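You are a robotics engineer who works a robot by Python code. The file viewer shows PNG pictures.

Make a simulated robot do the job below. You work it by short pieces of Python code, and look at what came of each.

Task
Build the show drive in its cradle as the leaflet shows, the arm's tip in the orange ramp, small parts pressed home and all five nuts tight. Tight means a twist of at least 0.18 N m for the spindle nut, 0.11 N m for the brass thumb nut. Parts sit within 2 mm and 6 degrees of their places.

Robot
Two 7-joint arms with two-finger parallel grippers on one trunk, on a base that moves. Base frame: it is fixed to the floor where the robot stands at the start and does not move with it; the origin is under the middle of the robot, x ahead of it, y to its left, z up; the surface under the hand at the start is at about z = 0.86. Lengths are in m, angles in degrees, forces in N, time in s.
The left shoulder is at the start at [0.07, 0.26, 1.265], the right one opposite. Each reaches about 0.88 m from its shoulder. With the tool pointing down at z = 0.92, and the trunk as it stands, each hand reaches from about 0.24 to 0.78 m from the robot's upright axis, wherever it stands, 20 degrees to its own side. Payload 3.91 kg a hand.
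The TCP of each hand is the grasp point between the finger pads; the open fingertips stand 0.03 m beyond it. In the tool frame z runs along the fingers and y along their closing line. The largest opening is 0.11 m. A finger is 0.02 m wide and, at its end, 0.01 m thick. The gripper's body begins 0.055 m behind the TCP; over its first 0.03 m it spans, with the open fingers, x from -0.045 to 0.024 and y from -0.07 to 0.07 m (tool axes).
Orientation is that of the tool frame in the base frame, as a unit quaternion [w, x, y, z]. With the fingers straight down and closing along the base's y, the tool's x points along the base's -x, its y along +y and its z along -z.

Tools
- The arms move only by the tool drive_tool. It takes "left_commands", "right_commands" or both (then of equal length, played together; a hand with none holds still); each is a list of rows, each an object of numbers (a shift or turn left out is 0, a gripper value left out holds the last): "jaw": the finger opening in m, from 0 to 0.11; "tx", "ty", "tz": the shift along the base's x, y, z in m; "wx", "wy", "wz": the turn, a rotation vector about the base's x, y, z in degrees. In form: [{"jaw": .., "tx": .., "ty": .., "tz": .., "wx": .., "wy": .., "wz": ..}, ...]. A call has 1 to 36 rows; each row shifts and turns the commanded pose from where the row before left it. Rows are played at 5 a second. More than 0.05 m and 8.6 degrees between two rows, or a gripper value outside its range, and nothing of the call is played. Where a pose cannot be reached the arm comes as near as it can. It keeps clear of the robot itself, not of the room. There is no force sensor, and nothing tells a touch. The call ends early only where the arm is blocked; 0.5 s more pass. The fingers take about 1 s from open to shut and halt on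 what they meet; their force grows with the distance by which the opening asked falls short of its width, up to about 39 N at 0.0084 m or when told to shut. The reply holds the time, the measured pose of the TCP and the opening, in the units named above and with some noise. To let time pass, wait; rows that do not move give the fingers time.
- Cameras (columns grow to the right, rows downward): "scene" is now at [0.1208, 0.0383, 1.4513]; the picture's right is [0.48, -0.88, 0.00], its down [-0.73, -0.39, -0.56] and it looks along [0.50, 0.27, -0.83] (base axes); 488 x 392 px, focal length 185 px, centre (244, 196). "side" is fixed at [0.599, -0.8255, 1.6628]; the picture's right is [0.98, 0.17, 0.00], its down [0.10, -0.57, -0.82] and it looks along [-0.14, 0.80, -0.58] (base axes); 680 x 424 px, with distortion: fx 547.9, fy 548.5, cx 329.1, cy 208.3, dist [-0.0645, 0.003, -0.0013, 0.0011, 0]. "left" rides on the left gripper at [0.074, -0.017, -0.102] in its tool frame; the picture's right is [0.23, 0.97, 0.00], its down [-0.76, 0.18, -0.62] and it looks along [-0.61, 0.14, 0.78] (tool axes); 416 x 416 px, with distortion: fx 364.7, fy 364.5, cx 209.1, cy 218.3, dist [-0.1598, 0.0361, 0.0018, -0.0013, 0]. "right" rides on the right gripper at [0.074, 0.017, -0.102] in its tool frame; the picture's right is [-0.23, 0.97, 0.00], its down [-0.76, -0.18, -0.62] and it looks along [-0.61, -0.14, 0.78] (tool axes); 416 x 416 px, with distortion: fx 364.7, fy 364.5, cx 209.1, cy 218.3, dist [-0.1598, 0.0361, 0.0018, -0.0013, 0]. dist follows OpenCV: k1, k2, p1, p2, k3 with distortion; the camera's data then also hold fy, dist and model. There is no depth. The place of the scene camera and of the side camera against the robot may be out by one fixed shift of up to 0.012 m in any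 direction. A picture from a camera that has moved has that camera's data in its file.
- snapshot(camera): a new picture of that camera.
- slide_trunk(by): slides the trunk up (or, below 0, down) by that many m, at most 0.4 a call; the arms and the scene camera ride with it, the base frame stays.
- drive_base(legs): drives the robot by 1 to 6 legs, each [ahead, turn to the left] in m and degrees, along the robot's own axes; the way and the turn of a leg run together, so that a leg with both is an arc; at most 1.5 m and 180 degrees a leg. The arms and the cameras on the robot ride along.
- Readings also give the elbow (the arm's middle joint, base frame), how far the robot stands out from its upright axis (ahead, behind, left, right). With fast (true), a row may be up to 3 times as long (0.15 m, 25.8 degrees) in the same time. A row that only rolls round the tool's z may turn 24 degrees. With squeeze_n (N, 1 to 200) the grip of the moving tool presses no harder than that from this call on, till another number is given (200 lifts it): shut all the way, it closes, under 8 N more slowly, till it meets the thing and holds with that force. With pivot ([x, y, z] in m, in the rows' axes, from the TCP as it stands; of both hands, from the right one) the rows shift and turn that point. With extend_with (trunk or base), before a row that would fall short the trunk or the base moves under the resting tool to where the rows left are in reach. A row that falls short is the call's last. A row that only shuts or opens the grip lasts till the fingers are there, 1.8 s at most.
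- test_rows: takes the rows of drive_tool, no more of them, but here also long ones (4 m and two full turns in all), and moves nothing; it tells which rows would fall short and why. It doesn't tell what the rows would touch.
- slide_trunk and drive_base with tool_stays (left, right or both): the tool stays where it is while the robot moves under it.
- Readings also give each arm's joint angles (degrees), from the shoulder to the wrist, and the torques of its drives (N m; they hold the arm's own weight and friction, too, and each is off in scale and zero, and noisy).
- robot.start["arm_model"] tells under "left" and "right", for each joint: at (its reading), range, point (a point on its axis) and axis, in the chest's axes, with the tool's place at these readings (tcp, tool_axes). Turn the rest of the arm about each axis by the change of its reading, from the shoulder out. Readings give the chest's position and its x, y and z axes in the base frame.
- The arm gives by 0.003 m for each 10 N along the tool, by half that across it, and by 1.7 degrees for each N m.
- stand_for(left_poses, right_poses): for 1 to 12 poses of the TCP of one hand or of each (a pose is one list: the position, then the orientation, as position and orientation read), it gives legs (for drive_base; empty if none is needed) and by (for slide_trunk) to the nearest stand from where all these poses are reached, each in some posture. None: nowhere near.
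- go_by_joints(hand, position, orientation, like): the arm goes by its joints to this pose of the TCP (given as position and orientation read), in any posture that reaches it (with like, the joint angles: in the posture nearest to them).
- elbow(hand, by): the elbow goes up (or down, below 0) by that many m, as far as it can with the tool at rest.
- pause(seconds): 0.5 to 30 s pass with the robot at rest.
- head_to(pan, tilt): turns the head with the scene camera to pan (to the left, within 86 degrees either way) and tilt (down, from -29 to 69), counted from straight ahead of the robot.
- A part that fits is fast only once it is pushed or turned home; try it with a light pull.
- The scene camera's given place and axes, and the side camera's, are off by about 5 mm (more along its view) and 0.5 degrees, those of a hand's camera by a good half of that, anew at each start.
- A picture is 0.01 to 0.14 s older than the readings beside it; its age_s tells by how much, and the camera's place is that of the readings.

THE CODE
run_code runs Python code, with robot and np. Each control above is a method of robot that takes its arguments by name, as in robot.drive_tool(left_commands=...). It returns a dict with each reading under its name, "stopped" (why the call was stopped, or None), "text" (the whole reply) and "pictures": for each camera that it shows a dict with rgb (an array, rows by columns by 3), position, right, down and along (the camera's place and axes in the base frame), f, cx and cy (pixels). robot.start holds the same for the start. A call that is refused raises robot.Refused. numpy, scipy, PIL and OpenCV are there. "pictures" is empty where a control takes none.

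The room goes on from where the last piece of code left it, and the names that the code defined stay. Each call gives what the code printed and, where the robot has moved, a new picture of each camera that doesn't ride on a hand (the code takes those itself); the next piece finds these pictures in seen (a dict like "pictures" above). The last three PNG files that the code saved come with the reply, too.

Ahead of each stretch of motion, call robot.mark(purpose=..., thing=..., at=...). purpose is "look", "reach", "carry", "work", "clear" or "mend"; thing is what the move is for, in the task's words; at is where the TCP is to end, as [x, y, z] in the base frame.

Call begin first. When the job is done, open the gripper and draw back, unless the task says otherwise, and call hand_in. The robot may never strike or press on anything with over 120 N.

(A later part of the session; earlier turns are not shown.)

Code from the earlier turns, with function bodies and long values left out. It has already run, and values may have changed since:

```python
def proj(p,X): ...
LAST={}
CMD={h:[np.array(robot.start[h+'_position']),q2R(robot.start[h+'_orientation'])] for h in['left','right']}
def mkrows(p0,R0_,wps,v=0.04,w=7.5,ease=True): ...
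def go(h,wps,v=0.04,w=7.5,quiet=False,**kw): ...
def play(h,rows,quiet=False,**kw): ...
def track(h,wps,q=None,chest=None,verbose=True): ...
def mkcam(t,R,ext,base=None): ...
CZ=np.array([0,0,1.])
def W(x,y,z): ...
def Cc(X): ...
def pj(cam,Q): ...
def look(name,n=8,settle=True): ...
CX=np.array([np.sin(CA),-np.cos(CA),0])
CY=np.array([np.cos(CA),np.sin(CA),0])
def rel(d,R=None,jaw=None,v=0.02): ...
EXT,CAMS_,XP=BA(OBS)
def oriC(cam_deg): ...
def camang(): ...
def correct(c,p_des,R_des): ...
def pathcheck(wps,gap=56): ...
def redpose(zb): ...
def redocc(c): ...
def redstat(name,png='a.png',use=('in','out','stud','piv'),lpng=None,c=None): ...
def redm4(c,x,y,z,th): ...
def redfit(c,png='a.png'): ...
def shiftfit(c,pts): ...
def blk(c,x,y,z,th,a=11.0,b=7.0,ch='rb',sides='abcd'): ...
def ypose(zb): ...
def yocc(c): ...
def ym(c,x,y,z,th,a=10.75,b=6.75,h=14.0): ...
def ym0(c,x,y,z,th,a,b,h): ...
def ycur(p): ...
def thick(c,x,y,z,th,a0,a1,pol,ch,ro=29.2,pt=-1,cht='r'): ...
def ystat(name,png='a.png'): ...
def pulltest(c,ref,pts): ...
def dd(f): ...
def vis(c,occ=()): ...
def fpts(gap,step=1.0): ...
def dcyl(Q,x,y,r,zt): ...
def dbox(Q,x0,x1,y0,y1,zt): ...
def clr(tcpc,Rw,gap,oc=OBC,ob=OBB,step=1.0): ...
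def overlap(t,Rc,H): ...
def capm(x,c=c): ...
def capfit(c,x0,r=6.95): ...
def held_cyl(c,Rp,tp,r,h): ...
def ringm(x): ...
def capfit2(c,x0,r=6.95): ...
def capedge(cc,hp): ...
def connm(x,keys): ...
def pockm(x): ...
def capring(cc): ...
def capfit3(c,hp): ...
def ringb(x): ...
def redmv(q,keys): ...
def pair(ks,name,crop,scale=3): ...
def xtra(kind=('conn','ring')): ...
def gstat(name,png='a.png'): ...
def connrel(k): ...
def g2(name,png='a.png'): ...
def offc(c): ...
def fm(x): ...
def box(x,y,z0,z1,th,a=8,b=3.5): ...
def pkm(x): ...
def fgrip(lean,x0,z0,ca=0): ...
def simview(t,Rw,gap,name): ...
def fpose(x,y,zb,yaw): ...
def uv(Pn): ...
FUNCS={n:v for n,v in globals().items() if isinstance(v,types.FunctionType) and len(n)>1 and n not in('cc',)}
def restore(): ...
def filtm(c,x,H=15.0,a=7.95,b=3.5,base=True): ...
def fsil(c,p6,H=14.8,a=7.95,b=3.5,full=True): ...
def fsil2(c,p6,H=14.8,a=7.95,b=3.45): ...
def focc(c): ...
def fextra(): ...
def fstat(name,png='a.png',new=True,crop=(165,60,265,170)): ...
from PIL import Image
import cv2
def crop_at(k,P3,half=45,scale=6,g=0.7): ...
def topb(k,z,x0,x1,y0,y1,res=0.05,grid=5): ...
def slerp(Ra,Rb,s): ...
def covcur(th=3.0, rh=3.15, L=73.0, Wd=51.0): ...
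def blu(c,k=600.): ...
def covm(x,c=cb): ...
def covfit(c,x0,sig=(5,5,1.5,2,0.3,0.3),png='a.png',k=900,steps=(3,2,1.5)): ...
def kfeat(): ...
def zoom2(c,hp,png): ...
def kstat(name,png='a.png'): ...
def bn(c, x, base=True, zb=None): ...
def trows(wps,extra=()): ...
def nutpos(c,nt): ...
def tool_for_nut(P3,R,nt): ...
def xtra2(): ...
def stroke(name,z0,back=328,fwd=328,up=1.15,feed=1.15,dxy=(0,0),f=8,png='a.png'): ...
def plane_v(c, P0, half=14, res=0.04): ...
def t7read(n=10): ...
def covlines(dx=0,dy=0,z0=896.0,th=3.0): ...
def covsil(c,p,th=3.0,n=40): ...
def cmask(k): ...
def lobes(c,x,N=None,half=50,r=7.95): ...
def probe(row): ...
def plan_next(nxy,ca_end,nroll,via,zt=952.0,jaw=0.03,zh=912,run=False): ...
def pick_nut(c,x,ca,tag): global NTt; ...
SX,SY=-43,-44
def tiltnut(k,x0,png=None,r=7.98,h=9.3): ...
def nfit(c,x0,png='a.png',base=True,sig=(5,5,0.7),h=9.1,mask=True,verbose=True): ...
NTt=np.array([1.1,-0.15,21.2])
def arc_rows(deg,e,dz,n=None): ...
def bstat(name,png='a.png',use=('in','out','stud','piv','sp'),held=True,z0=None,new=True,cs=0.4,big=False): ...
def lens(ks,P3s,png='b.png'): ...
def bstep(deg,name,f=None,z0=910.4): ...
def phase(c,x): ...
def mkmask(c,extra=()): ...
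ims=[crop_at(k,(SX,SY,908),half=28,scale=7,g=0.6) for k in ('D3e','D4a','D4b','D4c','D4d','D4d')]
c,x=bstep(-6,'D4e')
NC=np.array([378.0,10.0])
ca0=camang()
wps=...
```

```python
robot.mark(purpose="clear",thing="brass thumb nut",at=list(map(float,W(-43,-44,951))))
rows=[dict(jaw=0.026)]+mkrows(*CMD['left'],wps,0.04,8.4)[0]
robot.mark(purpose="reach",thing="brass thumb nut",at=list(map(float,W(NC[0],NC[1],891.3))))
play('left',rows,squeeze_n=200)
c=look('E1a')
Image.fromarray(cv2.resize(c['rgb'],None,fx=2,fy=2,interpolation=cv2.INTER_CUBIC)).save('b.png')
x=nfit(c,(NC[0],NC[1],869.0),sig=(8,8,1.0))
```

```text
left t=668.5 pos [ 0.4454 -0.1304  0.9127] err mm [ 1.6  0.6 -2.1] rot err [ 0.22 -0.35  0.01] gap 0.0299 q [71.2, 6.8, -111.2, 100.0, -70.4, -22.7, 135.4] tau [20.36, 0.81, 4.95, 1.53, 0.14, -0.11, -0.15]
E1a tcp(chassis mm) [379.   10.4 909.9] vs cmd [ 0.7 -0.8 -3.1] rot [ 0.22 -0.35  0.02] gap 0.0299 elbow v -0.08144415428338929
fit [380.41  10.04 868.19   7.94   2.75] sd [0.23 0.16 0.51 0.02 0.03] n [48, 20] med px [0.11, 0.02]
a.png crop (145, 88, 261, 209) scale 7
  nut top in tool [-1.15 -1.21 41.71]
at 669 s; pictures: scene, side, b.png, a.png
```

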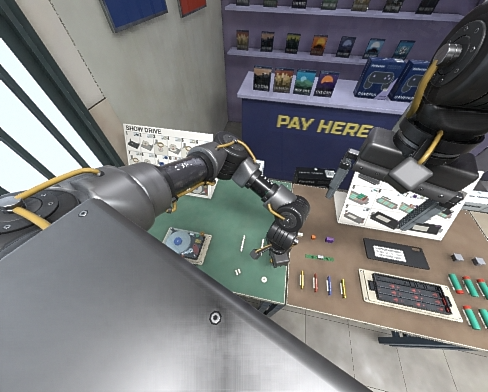

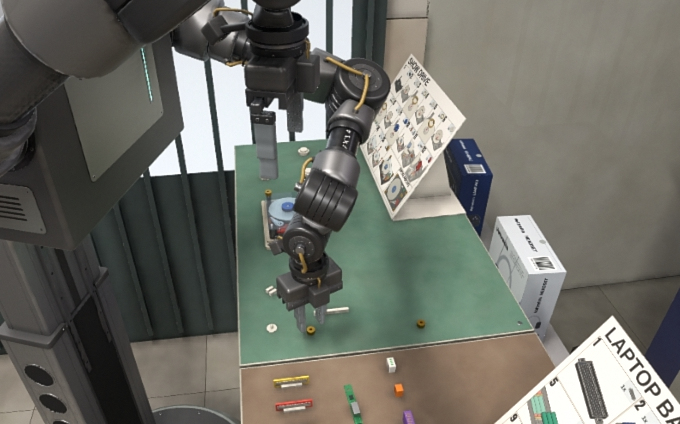

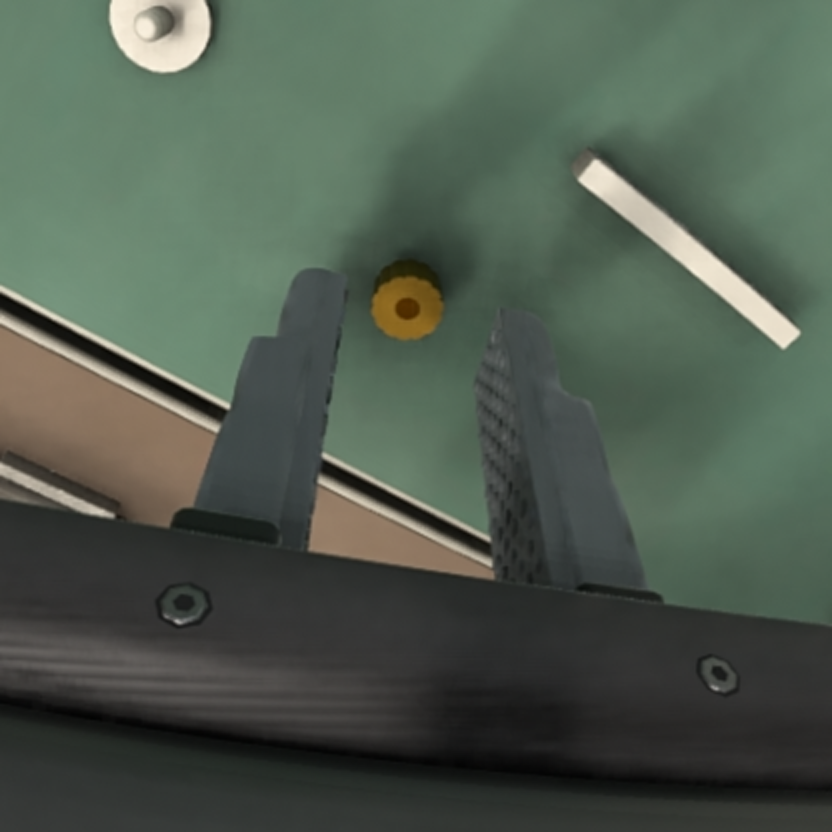

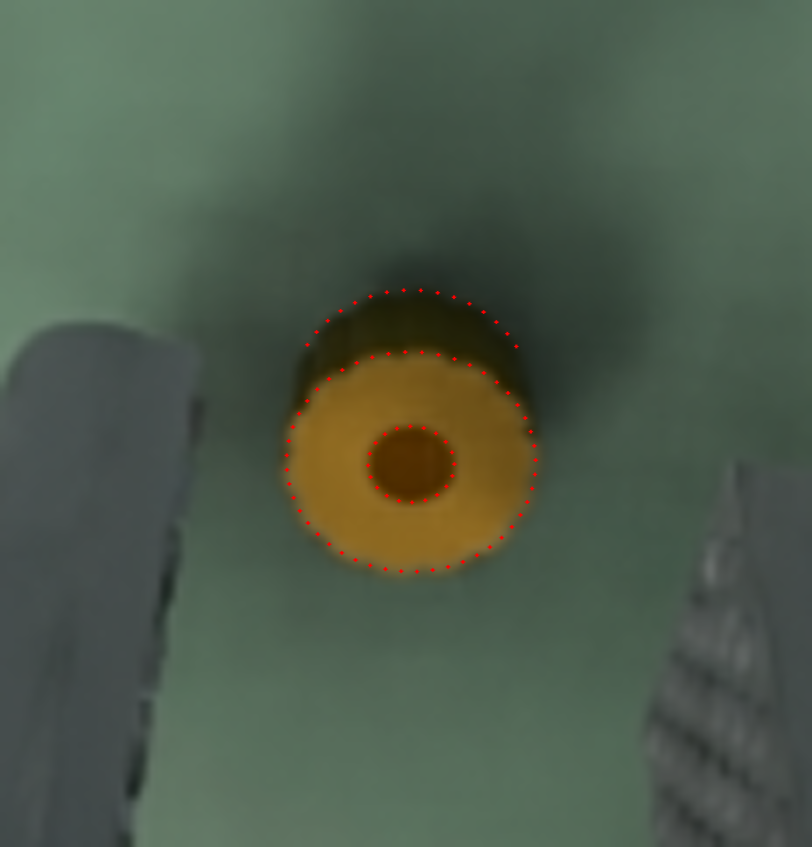

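```python
def pick_nut(c,x,ca,tag,zt=22.3):
    global NTt
    p_,R_=correct(c,W(x[0],x[1],x[2]+zt),oriC(ca))
    go('left',[(p_+CZ*0.009,R_,0.025,0.008),(p_,R_,None,0.0045)])
    c=look(tag+'b'); x=nfit(c,x,png='b.png')
    nt=c['tcp'][1].T@(W(*x[:3])-c['tcp'][0])*1e3
    if abs(nt[0])>3 or abs(nt[1])>2.5 or abs(nt[2]-zt)>2.5: print('NOT CLOSED'); return c,x
    e=nt-np.array([0,0,zt]); rows=[]
    if abs(e[0])>0.9 or abs(e[2])>1.1:
        d=CMD['left'][1]@(e*1e-3); rows.append(dict(tx=float(d[0]),ty=float(d[1]),tz=float(d[2])))
    play('left',rows+[dict(jaw=0.0)],squeeze_n=10)
    c=look(tag+'c'); x=nfit(c,x,sig=(5,5,0.5))
    NTt=c['tcp'][1].T@(W(*x[:3])-c['tcp'][0])*1e3
    return c,x
FUNCS['pick_nut']=pick_nut
c,x=pick_nut(c,x,camang(),'E1')
```

```text
left t=670.7 pos [ 0.4449 -0.1321  0.8919] err mm [ 1.   0.4 -3.5] rot err [ 0.27 -0.25  0.03] gap 0.0248 q [69.3, 6.6, -112.8, 96.3, -67.0, -23.0, 131.6] tau [19.39, 0.58, 4.9, 1.58, 0.2, 0.09, -0.11]
E1b tcp(chassis mm) [379.3  10.7 890.5] vs cmd [ 1.   0.5 -3.1] rot [ 0.22 -0.26  0.01] gap 0.0248 elbow v -0.07956346709276578
fit [379.49  10.6  868.65   7.94   2.78] sd [0.21 0.15 0.41 0.02 0.02] n [48, 20] med px [0.18, 0.09]
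b.png crop (146, 107, 265, 232) scale 7
  nut top in tool [-0.16 -0.18 21.82]
left t=672.4 pos [ 0.4452 -0.132   0.8917] err mm [ 1.3  0.5 -3.7] rot err [ 0.21 -0.1   0.03] gap 0.0153 q [69.3, 6.6, -112.8, 96.2, -66.9, -22.9, 131.4] tau [20.06, 0.08, 4.89, 1.61, 0.11, -0.07, -0.02]
E1c tcp(chassis mm) [379.6  10.7 889.6] vs cmd [ 1.1  0.2 -3.9] rot [ 0.18 -0.11 -0.01] gap 0.0153 elbow v -0.07956346709276578
fit [379.25  10.45 868.55   7.94   2.75] sd [0.21 0.15 0.41 0.02 0.04] n [18, 10] med px [0.2, 0.11]
a.png crop (146, 107, 266, 232) scale 7
  nut top in tool [ 0.4  -0.03 21.1 ]
at 673 s; pictures: scene, side, b.png, a.png
```

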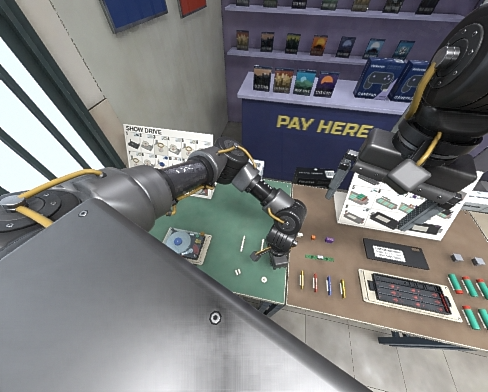

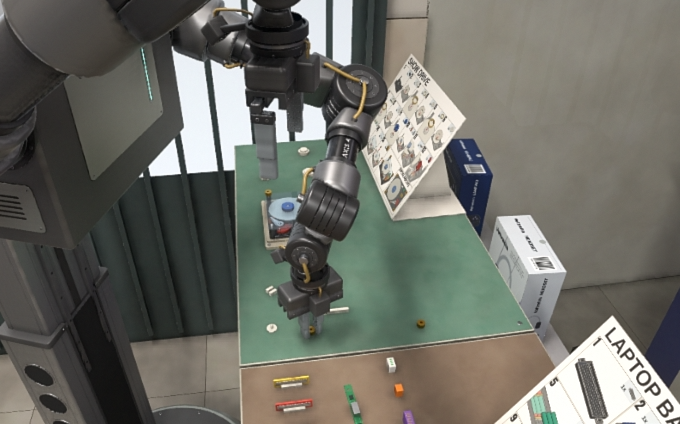

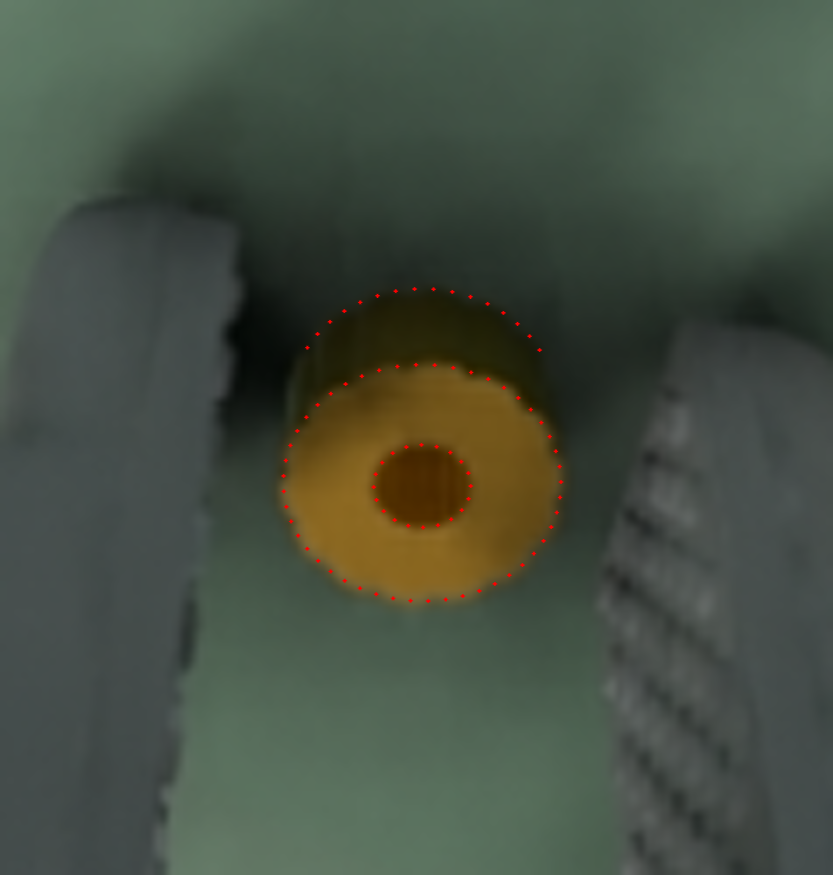

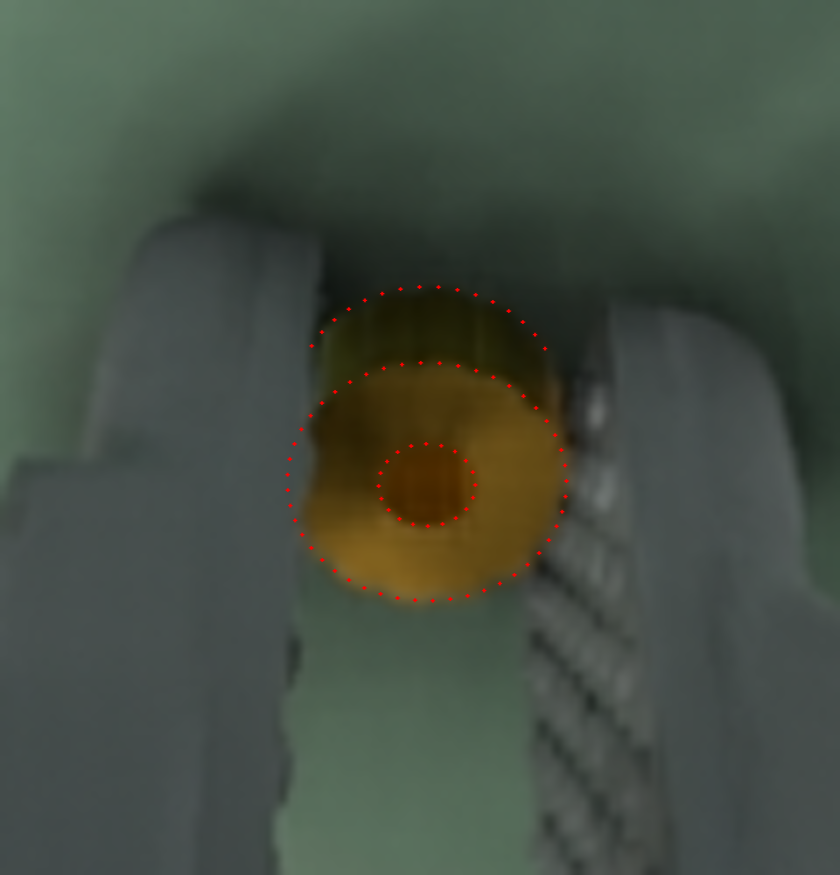

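```python
NTt=np.array([0.2,0.0,21.4]); SX,SY=89,-44
Rn=oriC(238)
p_,R_=correct(c,tool_for_nut((SX,SY+0.8,924.0),Rn,NTt),Rn)
Rl=CMD['left'][1]
wps=[(rel((-2,0,12))[0],Rl,None,0.007),(W(335,0,935),slerp(Rl,R_,0.2),None,0.03),(p_+CZ*0.002+CX*0.030+CY*0.006,slerp(Rl,R_,0.9),None,0.038),(p_,R_,None,0.012)]
print(Cc(p_)[0]); track('left',wps); txt=trows(wps); print(txt)
if txt.strip()=='every row is in reach':
    robot.mark(purpose="carry",thing="brass thumb nut",at=list(map(float,W(SX,SY,935))))
    go('left',wps,w=8.4)
    c,x=bstat('E2a',big=True)
```

```text
[ 88.92718114 -44.13994004 949.3344088 ]
[ 0.37656576 -0.26781821  0.90738176] True [  71.    7. -112.   99.  -69.  -22.  134.] max elbow v -0.07917548952151217
[ 0.36732617 -0.22528221  0.9368    ] True [  73.   13. -111.  112.  -73.  -24.  148.] max elbow v -0.04581069071826789
[ 0.33107325 -0.00888479  0.95313441] True [  69.   45. -118.  139.  -71.  -42.  165.] max elbow v 0.1675817955598622
[0.32533528 0.02116642 0.95113441] True [  67.   52. -118.  140.  -68.  -44.  161.] max elbow v 0.21006217970673896
every row is in reach
left t=676.1 pos [0.2999 0.1254 0.9489] err mm [-0.8 -0.5 -2.2] rot err [ 0.43 -0.12  0.05] gap 0.0153 q [69.2, 50.1, -122.3, 139.7, -65.6, -44.9, 161.9] tau [12.41, 4.46, 1.94, 3.7, -0.01, 0.04, -0.02]
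E2a tcp(chassis mm) [ 89.1 -45.1 947.3] vs cmd [-0.9 -0.4 -2.1] rot [ 0.44 -0.14 -0.02] gap 0.0153 elbow v 0.19719759538113935
  located tcp [ 89.06 -44.02 946.26] tilt/yaw [  0.27   0.03 -32.1 ] d [-0.01  1.1  -1.02  0.02  0.05 -0.09] cradle [-0.44  0.99 -0.1 ]
b.png crop (0, 0, 416, 300) scale 3
  nut-stud [-0.21 -0.24] top z 925.00 in tool [ 0.35  0.01 21.26] tau [12.51, 4.61, 2.06, 3.72, 0.11, -0.03, -0.11] j7 161.9
a.png crop (161, 122, 251, 217) scale 7
at 677 s; pictures: scene, side, b.png, a.png
```

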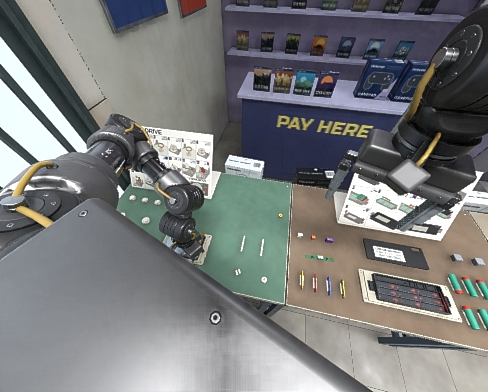

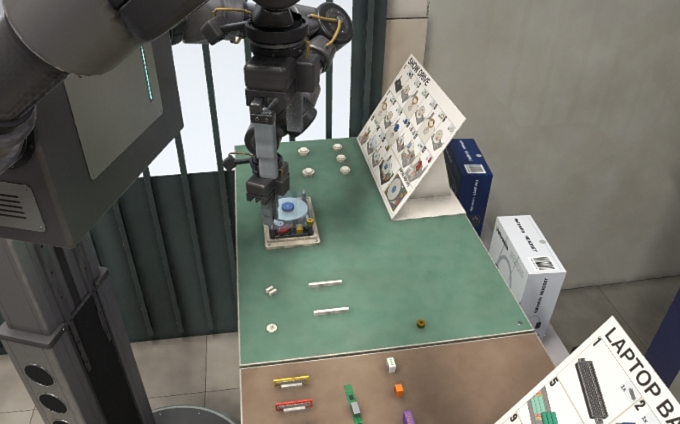

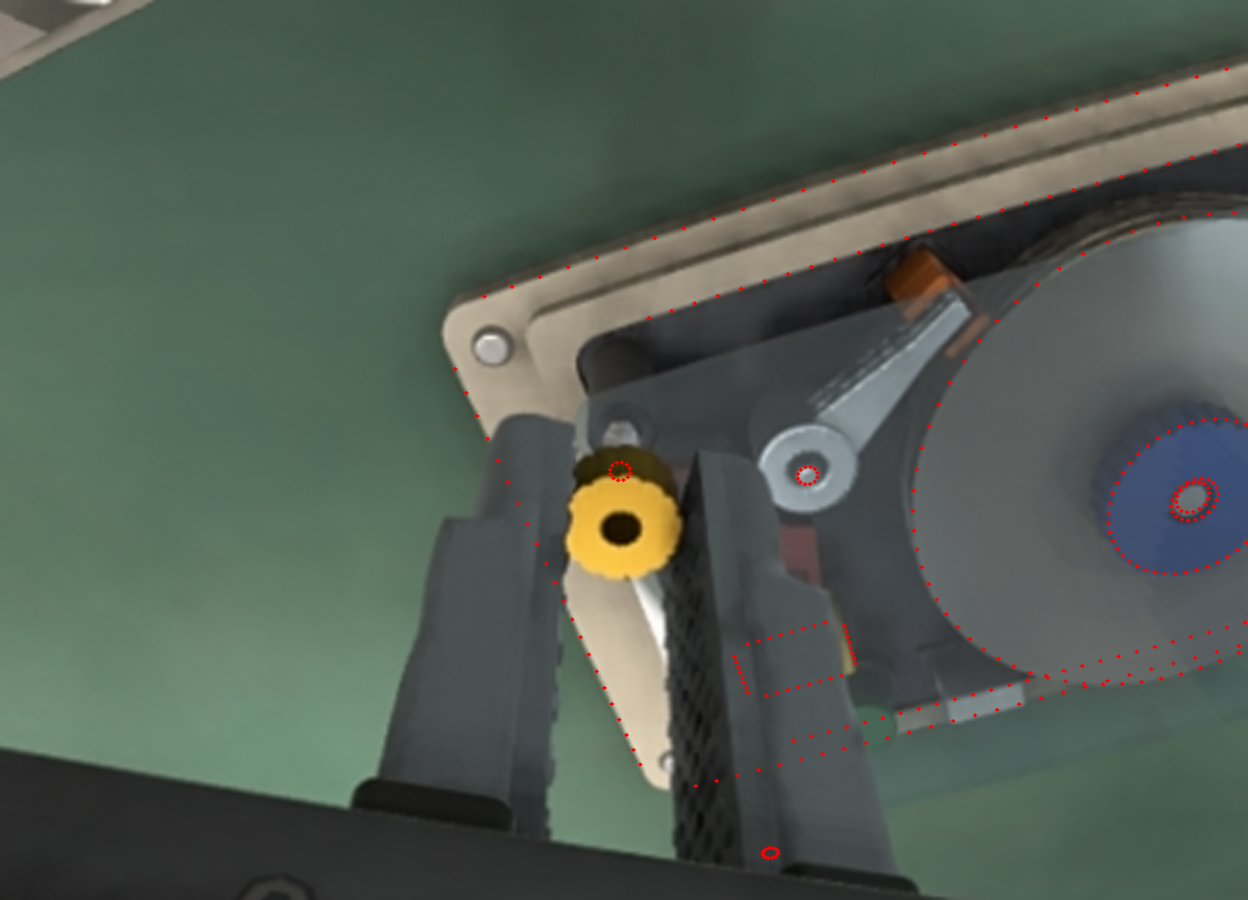

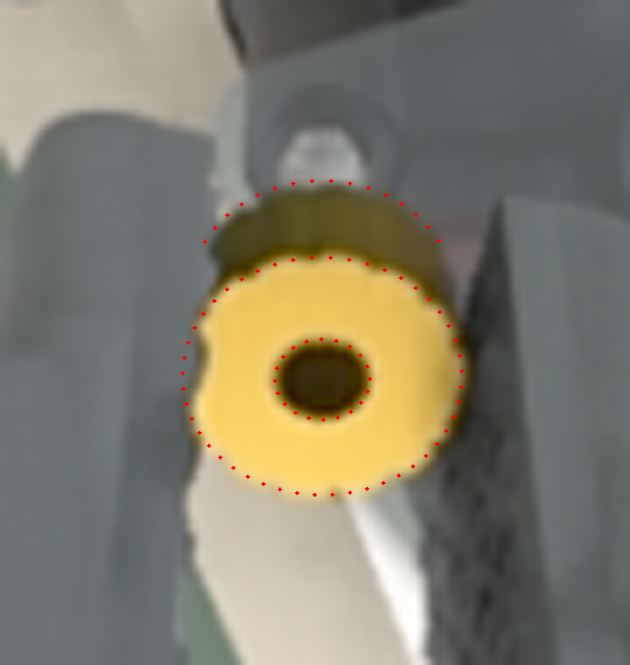

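```python
NTt=np.array([0.3,0.0,21.3])
p_,R_=correct(c,tool_for_nut((SX,SY,920.2),Rn,NTt),Rn)
go('left',[(p_,R_,None,0.0025)])
c,x=bstat('E2b')
```

```text
left t=677.3 pos [0.3018 0.1255 0.9439] err mm [ 0.8 -0.4 -2.5] rot err [ 0.43 -0.32 -0.05] gap 0.0153 q [68.0, 50.8, -121.7, 138.6, -64.1, -45.3, 159.2] tau [12.35, 5.45, 2.13, 3.83, 0.18, -0.08, -0.12]
E2b tcp(chassis mm) [ 90.  -43.6 942.5] vs cmd [ 0.5 -0.9 -2.1] rot [ 0.42 -0.41 -0.21] gap 0.0153 elbow v 0.20289291368960588
  located tcp [ 90.16 -43.28 940.84] tilt/yaw [  0.14  -0.29 -32.17] d [ 0.13  0.34 -1.64  0.   -0.01 -0.07] cradle [-0.38  1.11 -0.17]
  nut-stud [1.   0.49] top z 919.65 in tool [ 0.39  0.   21.19] tau [12.57, 5.38, 1.97, 3.72, 0.11, 0.0, -0.11] j7 159.2
a.png crop (161, 122, 251, 217) scale 7
at 678 s; pictures: scene, side, a.png
```

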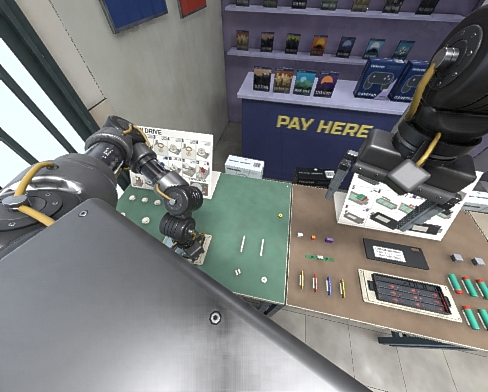

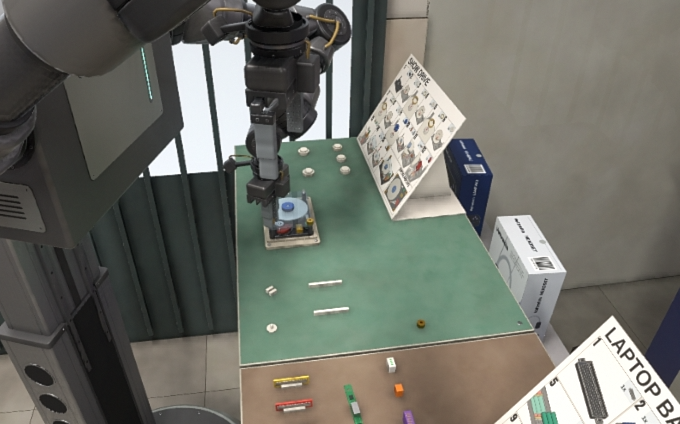

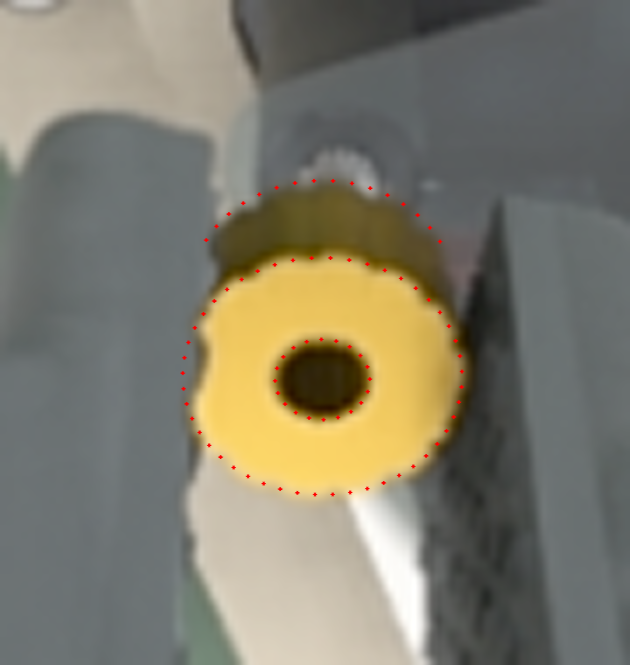

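```python
go('left',[rel((-0.85,-0.4,-0.2),v=0.002),rel((-0.85,-0.4,-3.8),v=0.0012)])
c,x=bstat('E2c')
```

```text
left t=678.9 pos [0.3017 0.126  0.94  ] err mm [ 1.3 -0.6 -2.6] rot err [ 0.42 -0.44 -0.16] gap 0.0153 q [67.1, 51.2, -121.4, 137.9, -63.2, -45.7, 157.8] tau [11.33, 5.62, 1.8, 3.49, 0.15, 0.04, -0.12]
E2c tcp(chassis mm) [ 89.5 -43.9 939.2] vs cmd [ 0.8 -1.1 -1.6] rot [ 0.4  -0.47 -0.16] gap 0.0153 elbow v 0.20499937419381564
  located tcp [ 88.81 -43.8  936.92] tilt/yaw [  0.15  -0.34 -32.08] d [-0.69  0.1  -2.25  0.01  0.01 -0.02] cradle [-0.68  0.82 -0.08]
  nut-stud [-0.33 -0.  ] top z 915.71 in tool [ 0.38  0.   21.21] tau [11.05, 5.51, 1.48, 4.02, 0.12, 0.16, -0.09] j7 157.7
a.png crop (161, 122, 251, 217) scale 7
at 679 s; pictures: scene, side, a.png
```

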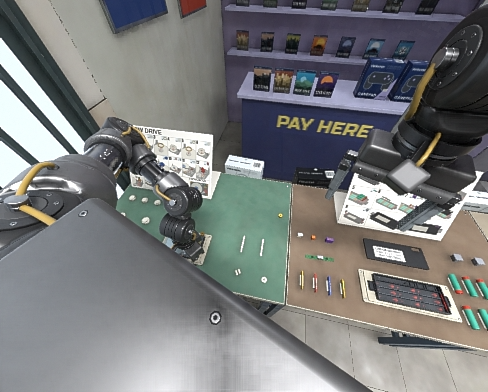

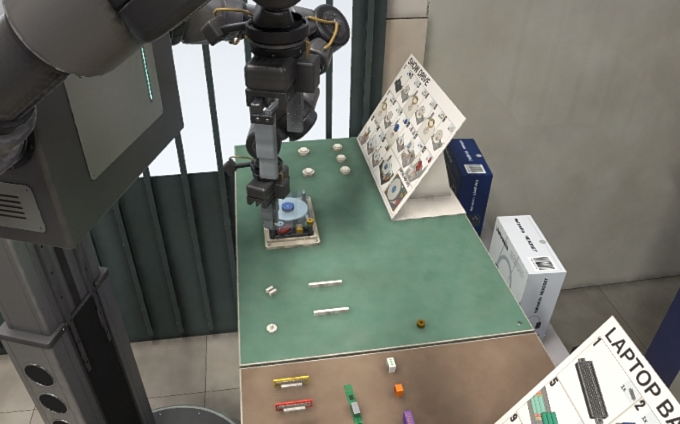

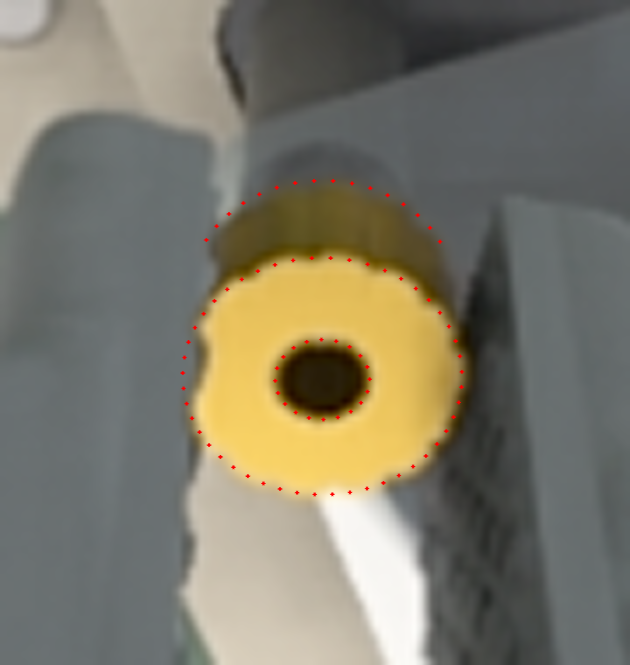

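```python
go('left',[rel((0.3,0,-3.4),v=0.0011)])
c,x=bstat('E2d')
lens(['B2d','D2f','E2d'],[(89,44.9,912.5),(-43.85,-42.6,912.6),x[:3]])
```

```text
left t=680.7 pos [0.3013 0.1258 0.9366] err mm [ 0.8 -0.5 -2.6] rot err [ 0.32 -0.31 -0.16] gap 0.0153 q [66.6, 51.5, -121.1, 137.2, -62.6, -45.6, 156.6] tau [10.59, 4.73, 1.4, 3.56, 0.4, 0.35, -0.04]
E2d tcp(chassis mm) [ 89.4 -43.5 934.8] vs cmd [ 1.  -0.7 -2.6] rot [ 0.19 -0.23 -0.14] gap 0.0153 elbow v 0.20778329064483103
  located tcp [ 88.98 -43.51 934.33] tilt/yaw [ -0.12  -0.26 -32.12] d [-0.45  0.04 -0.46  0.03 -0.02 -0.09] cradle [-0.17  0.78 -0.08]
  nut-stud [0.1  0.49] top z 913.02 in tool [ 0.01 -0.02 21.31] tau [10.71, 4.87, 1.57, 4.02, 0.33, 0.35, -0.05] j7 156.4
a.png crop (161, 123, 251, 217) scale 7
at 681 s; pictures: scene, side, a.png, b.png
```

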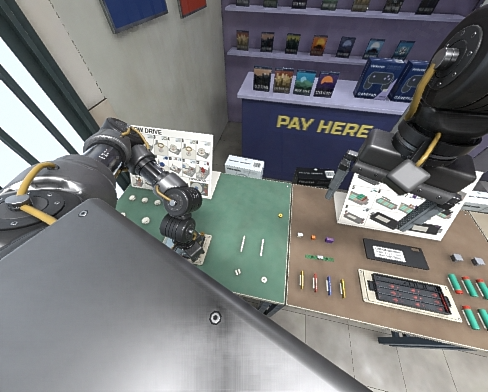

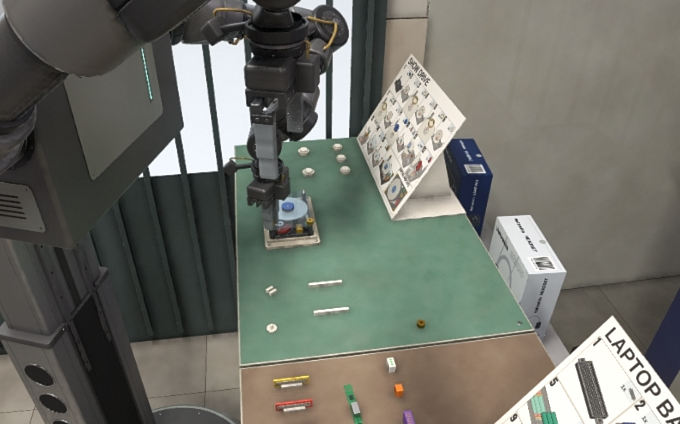

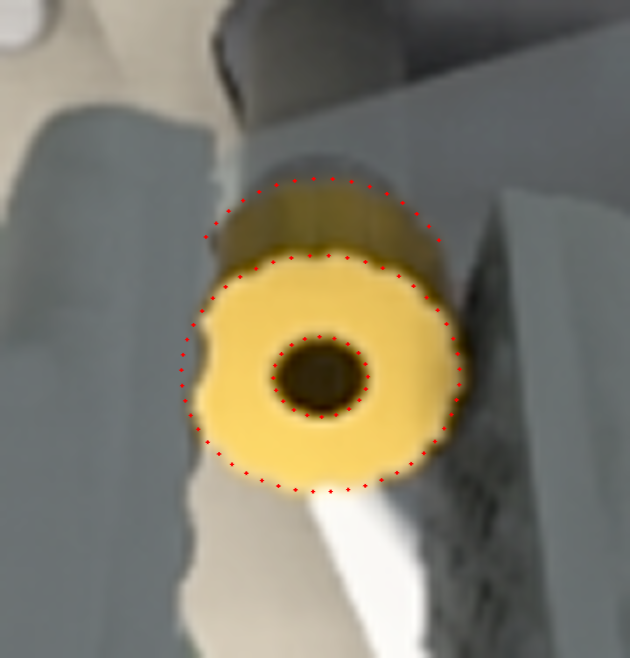

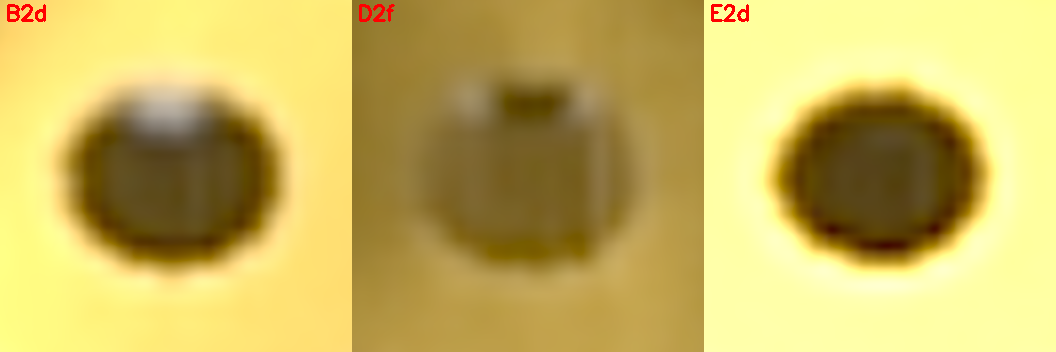

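```python
robot.mark(purpose="work",thing="brass thumb nut",at=list(map(float,W(SX,SY,932))))
play('left',[dict(jaw=0.0,tz=-0.0006)]+arc_rows(-320,(0,0.3),-0.8),squeeze_n=8)
c,x=bstat('E3a',held=False,z0=912.8,big=True)
lens(['B3a','D3a','E3a'],[(89,44,912.76),(-43,-43.9,913.6),x[:3]],'c.png')
```

```text
left t=684.7 pos [0.301  0.1254 0.9342] err mm [ 0.7 -1.1 -3.6] rot err [ 0.24 -0.06 -0.26] gap 0.0152 q [59.6, 53.3, -110.7, 137.2, -69.6, -45.4, -163.1] tau [9.32, 6.08, 1.62, 3.93, 0.32, 0.34, -0.14]
E3a tcp(chassis mm) [ 89.2 -43.6 932.6] vs cmd [ 1.  -0.6 -3.4] rot [ 0.28 -0.11 -0.33] gap 0.0152 elbow v 0.22232083493256316
  located tcp [ 88.6  -44.79 932.98] tilt/yaw [ 0.01 -0.36  7.72] d [-0.62 -1.2   0.37  0.19 -0.02 -0.06] cradle [-0.59  0.12 -0.17]
b.png crop (0, 0, 416, 300) scale 3
  nut-stud [-0.41 -0.02] top z 911.81 in tool [-0.64 -0.06 21.17] tau [9.59, 5.79, 1.49, 3.68, 0.34, 0.44, -0.05] j7 -163.1
a.png crop (161, 124, 250, 219) scale 7
at 685 s; pictures: scene, side, b.png, a.png, c.png
```

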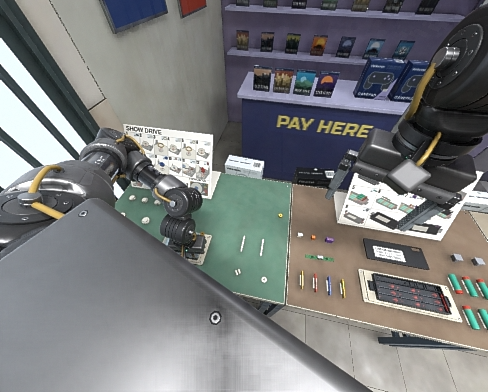

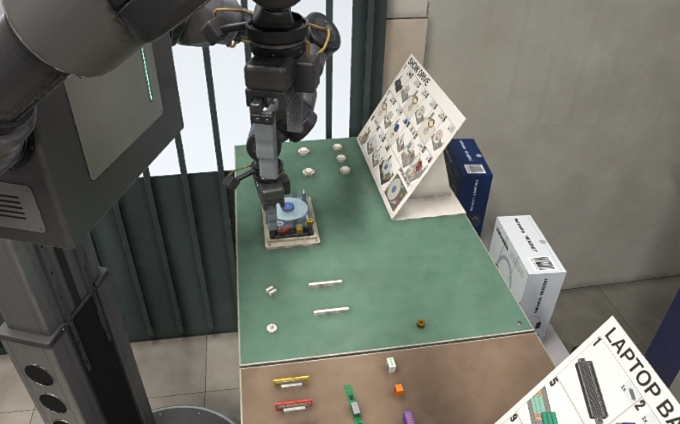

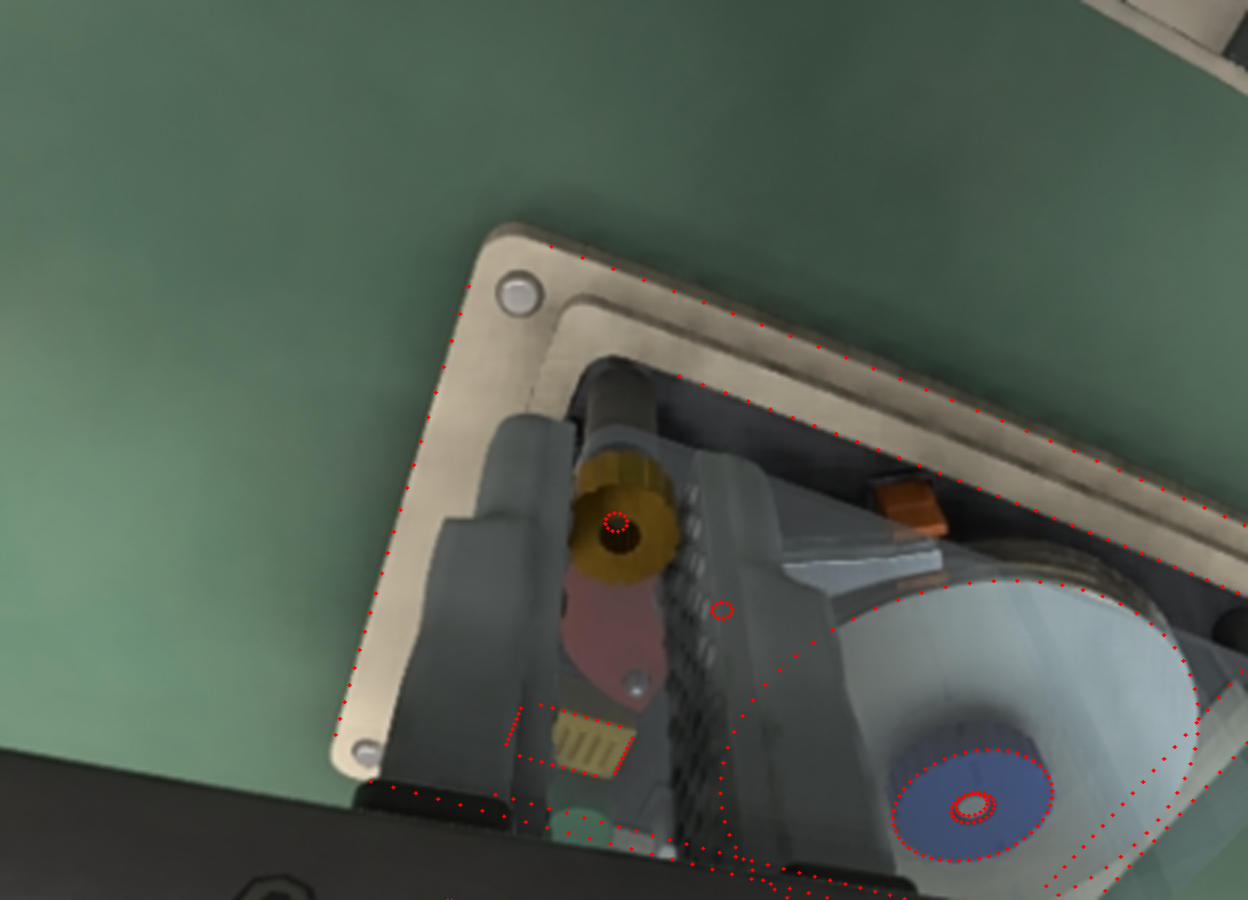

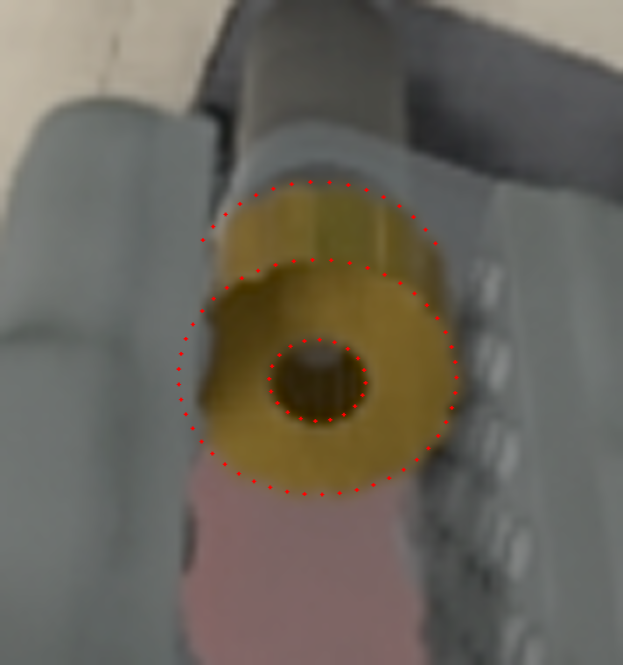

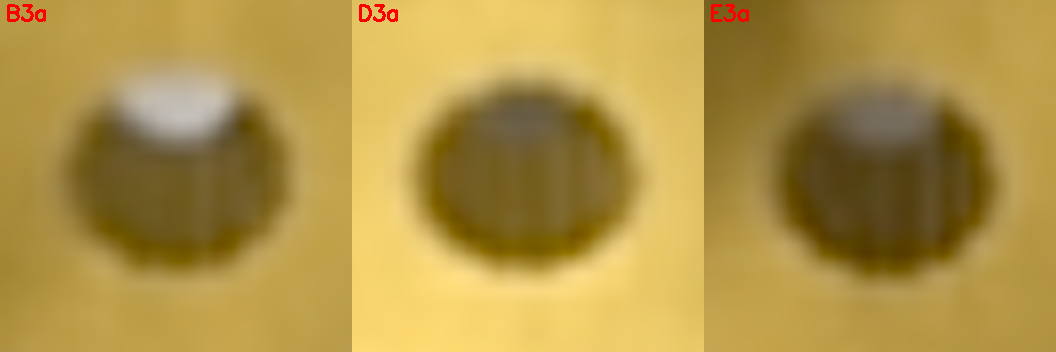

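```python
zs=[]
for k,(up,z0) in zip('bcd',((1.5,911.6),(0.73,910.9),(0.73,910.3))):
    c,x=stroke('E3'+k,z0,up=up,feed=0.73,png='a.png'); zs.append(x[:3].copy())
    if LAST['stopped'] is not None: break
lens(['B3b','B3c','B3d','E3b','E3c','E3d'][:3+len(zs)],[(89,44,912.0),(89,44,911.26),(89,44,910.5)]+zs)
```

```text
j7 from 164.6 to -164.3 gap 0.0144 t7 -0.08 lag -0.37 stopped None
E3b tcp(chassis mm) [ 87.4 -44.9 933.3] vs cmd [-0.8  0.7 -3.5] rot [ 0.14  0.04 -0.18] gap 0.0144 elbow v 0.22681466965831537
  located tcp [ 88.25 -44.57 932.37] tilt/yaw [-0.09 -0.17  7.78] d [ 0.85  0.33 -0.9   0.21 -0.01 -0.15] cradle [-0.09 -0.02 -0.07]
  nut-stud [-0.76 -0.02] top z 910.99 in tool [-0.5  -0.01 21.39] tau [11.7, 6.32, 2.46, 3.6, 0.22, -0.05, -0.07] j7 -164.0
a.png crop (161, 124, 250, 218) scale 7
j7 from 164.6 to -163.2 gap 0.0146 t7 -0.11 lag -0.37 stopped None
E3c tcp(chassis mm) [ 89.1 -43.1 933.4] vs cmd [ 1.4 -0.4 -3.4] rot [ 0.35 -0.11 -0.31] gap 0.0146 elbow v 0.22020501866202175
  located tcp [ 88.52 -44.26 932.98] tilt/yaw [-0.05 -0.36  7.7 ] d [-0.55 -1.15 -0.41  0.06 -0.04 -0.09] cradle [-0.88 -0.2  -0.09]
  nut-stud [-0.25 -0.03] top z 910.52 in tool [-0.07 -0.2  22.46] tau [10.12, 5.87, 1.39, 4.12, 0.2, 0.44, 0.01] j7 -163.2
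a.png crop (161, 121, 250, 216) scale 7
j7 from 164.4 to -163.1 gap 0.0143 t7 -0.1 lag -0.12 stopped None
E3d tcp(chassis mm) [ 88.1 -44.6 932.4] vs cmd [-0.3  0.1 -4.3] rot [ 0.31  0.02 -0.46] gap 0.0143 elbow v 0.22069474182138105
  located tcp [ 88.48 -45.21 932.84] tilt/yaw [ 0.05 -0.25  7.58] d [ 0.39 -0.62  0.41  0.19 -0.04 -0.07] cradle [-0.63  0.04 -0.11]
  nut-stud [-0.62 -0.02] top z 909.73 in tool [-1.09 -0.04 23.11] tau [10.76, 6.15, 1.92, 2.96, 0.12, 0.01, -0.08] j7 -163.4
a.png crop (161, 123, 250, 217) scale 7
at 711 s; pictures: scene, side, a.png, b.png
```

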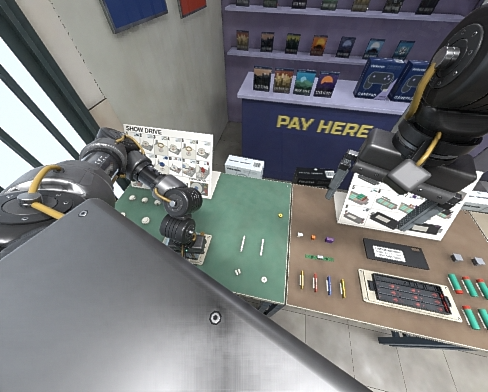

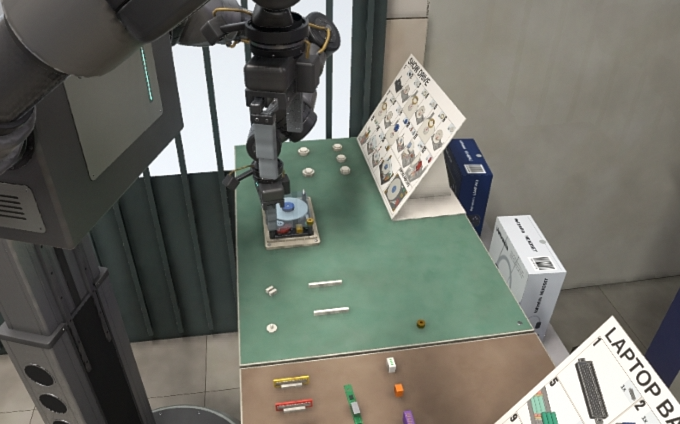

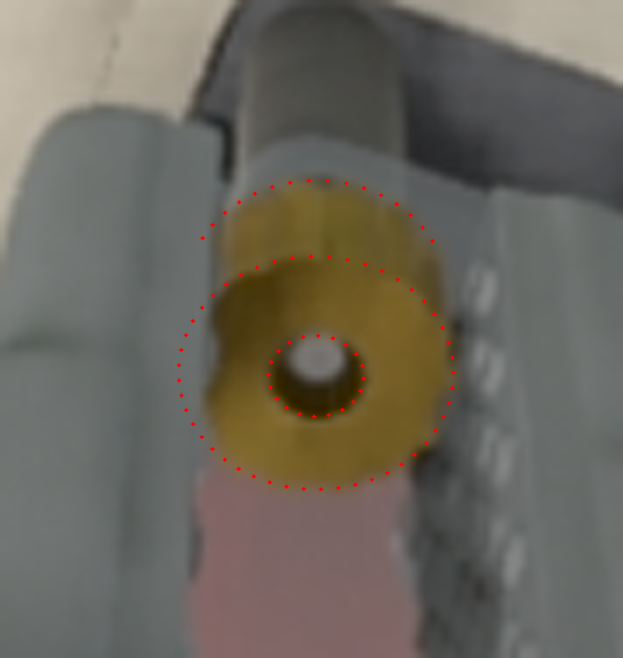

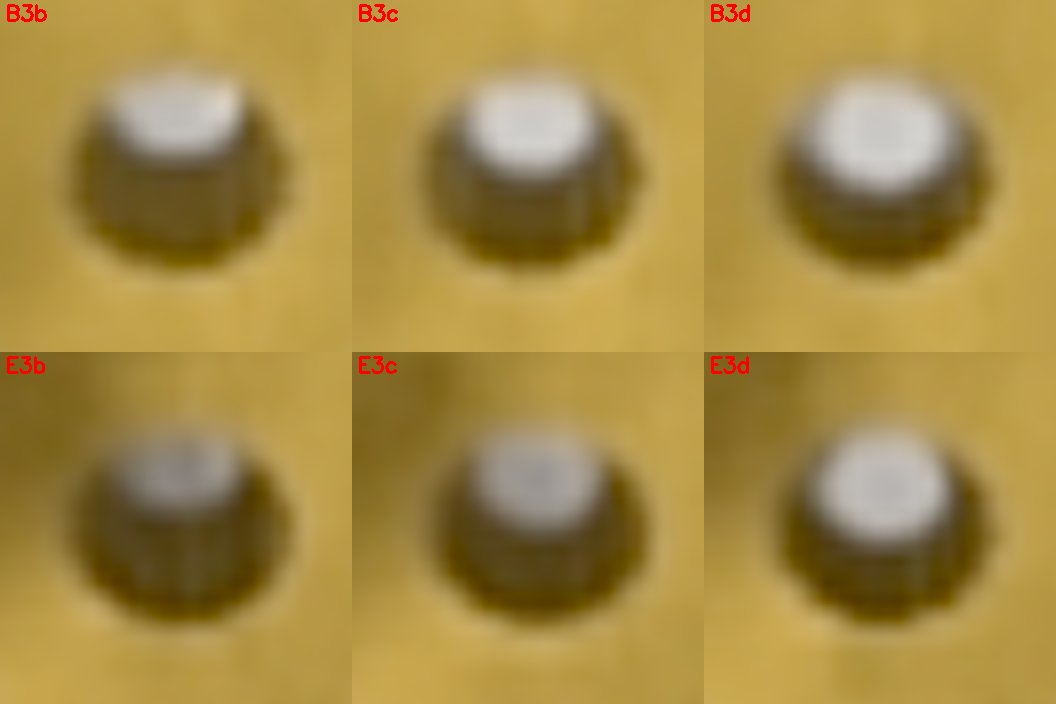

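```python
c,x=stroke('E3e',910.0,back=327,fwd=215,up=0.5,feed=0.4,f=14,dxy=(0.3,0.4))
print(phase(c,x),camang())
lens(['B3f','E3d','E3e'],[(89,44,910.2),zs[-1],x[:3]])
c,x=bstep(-7,'E4a',30)
```

```text
j7 from 163.4 to -51.2 gap 0.0154 t7 0.0 lag -0.08 stopped None
E3e tcp(chassis mm) [ 88.3 -44.1 932.6] vs cmd [-0.3  0.2 -4.2] rot [-0.28  0.41 -0.1 ] gap 0.0154 elbow v 0.21547218280071417
  located tcp [ 88.33 -44.45 932.65] tilt/yaw [  0.06  -0.11 120.  ] d [ 0.07 -0.3   0.04 -0.01 -0.01 -0.01] cradle [-0.54  0.08 -0.09]
  nut-stud [-0.01  0.01] top z 911.28 in tool [ 0.85 -0.07 21.36] tau [12.02, 5.79, 2.23, 3.91, -0.06, -0.11, -0.09] j7 -51.1
a.png crop (161, 121, 251, 216) scale 7
(-6.3, 3.81) 30.109759949852513
E4a cam 23.1 t7 [-0.04 -0.07] gap [0.0147, 0.0147] lobes (-9.2, 4.04) z 911.13 cradle [-0.56  0.38 -0.04] j7 -58.1
at 720 s; pictures: scene, side, a.png, b.png
```

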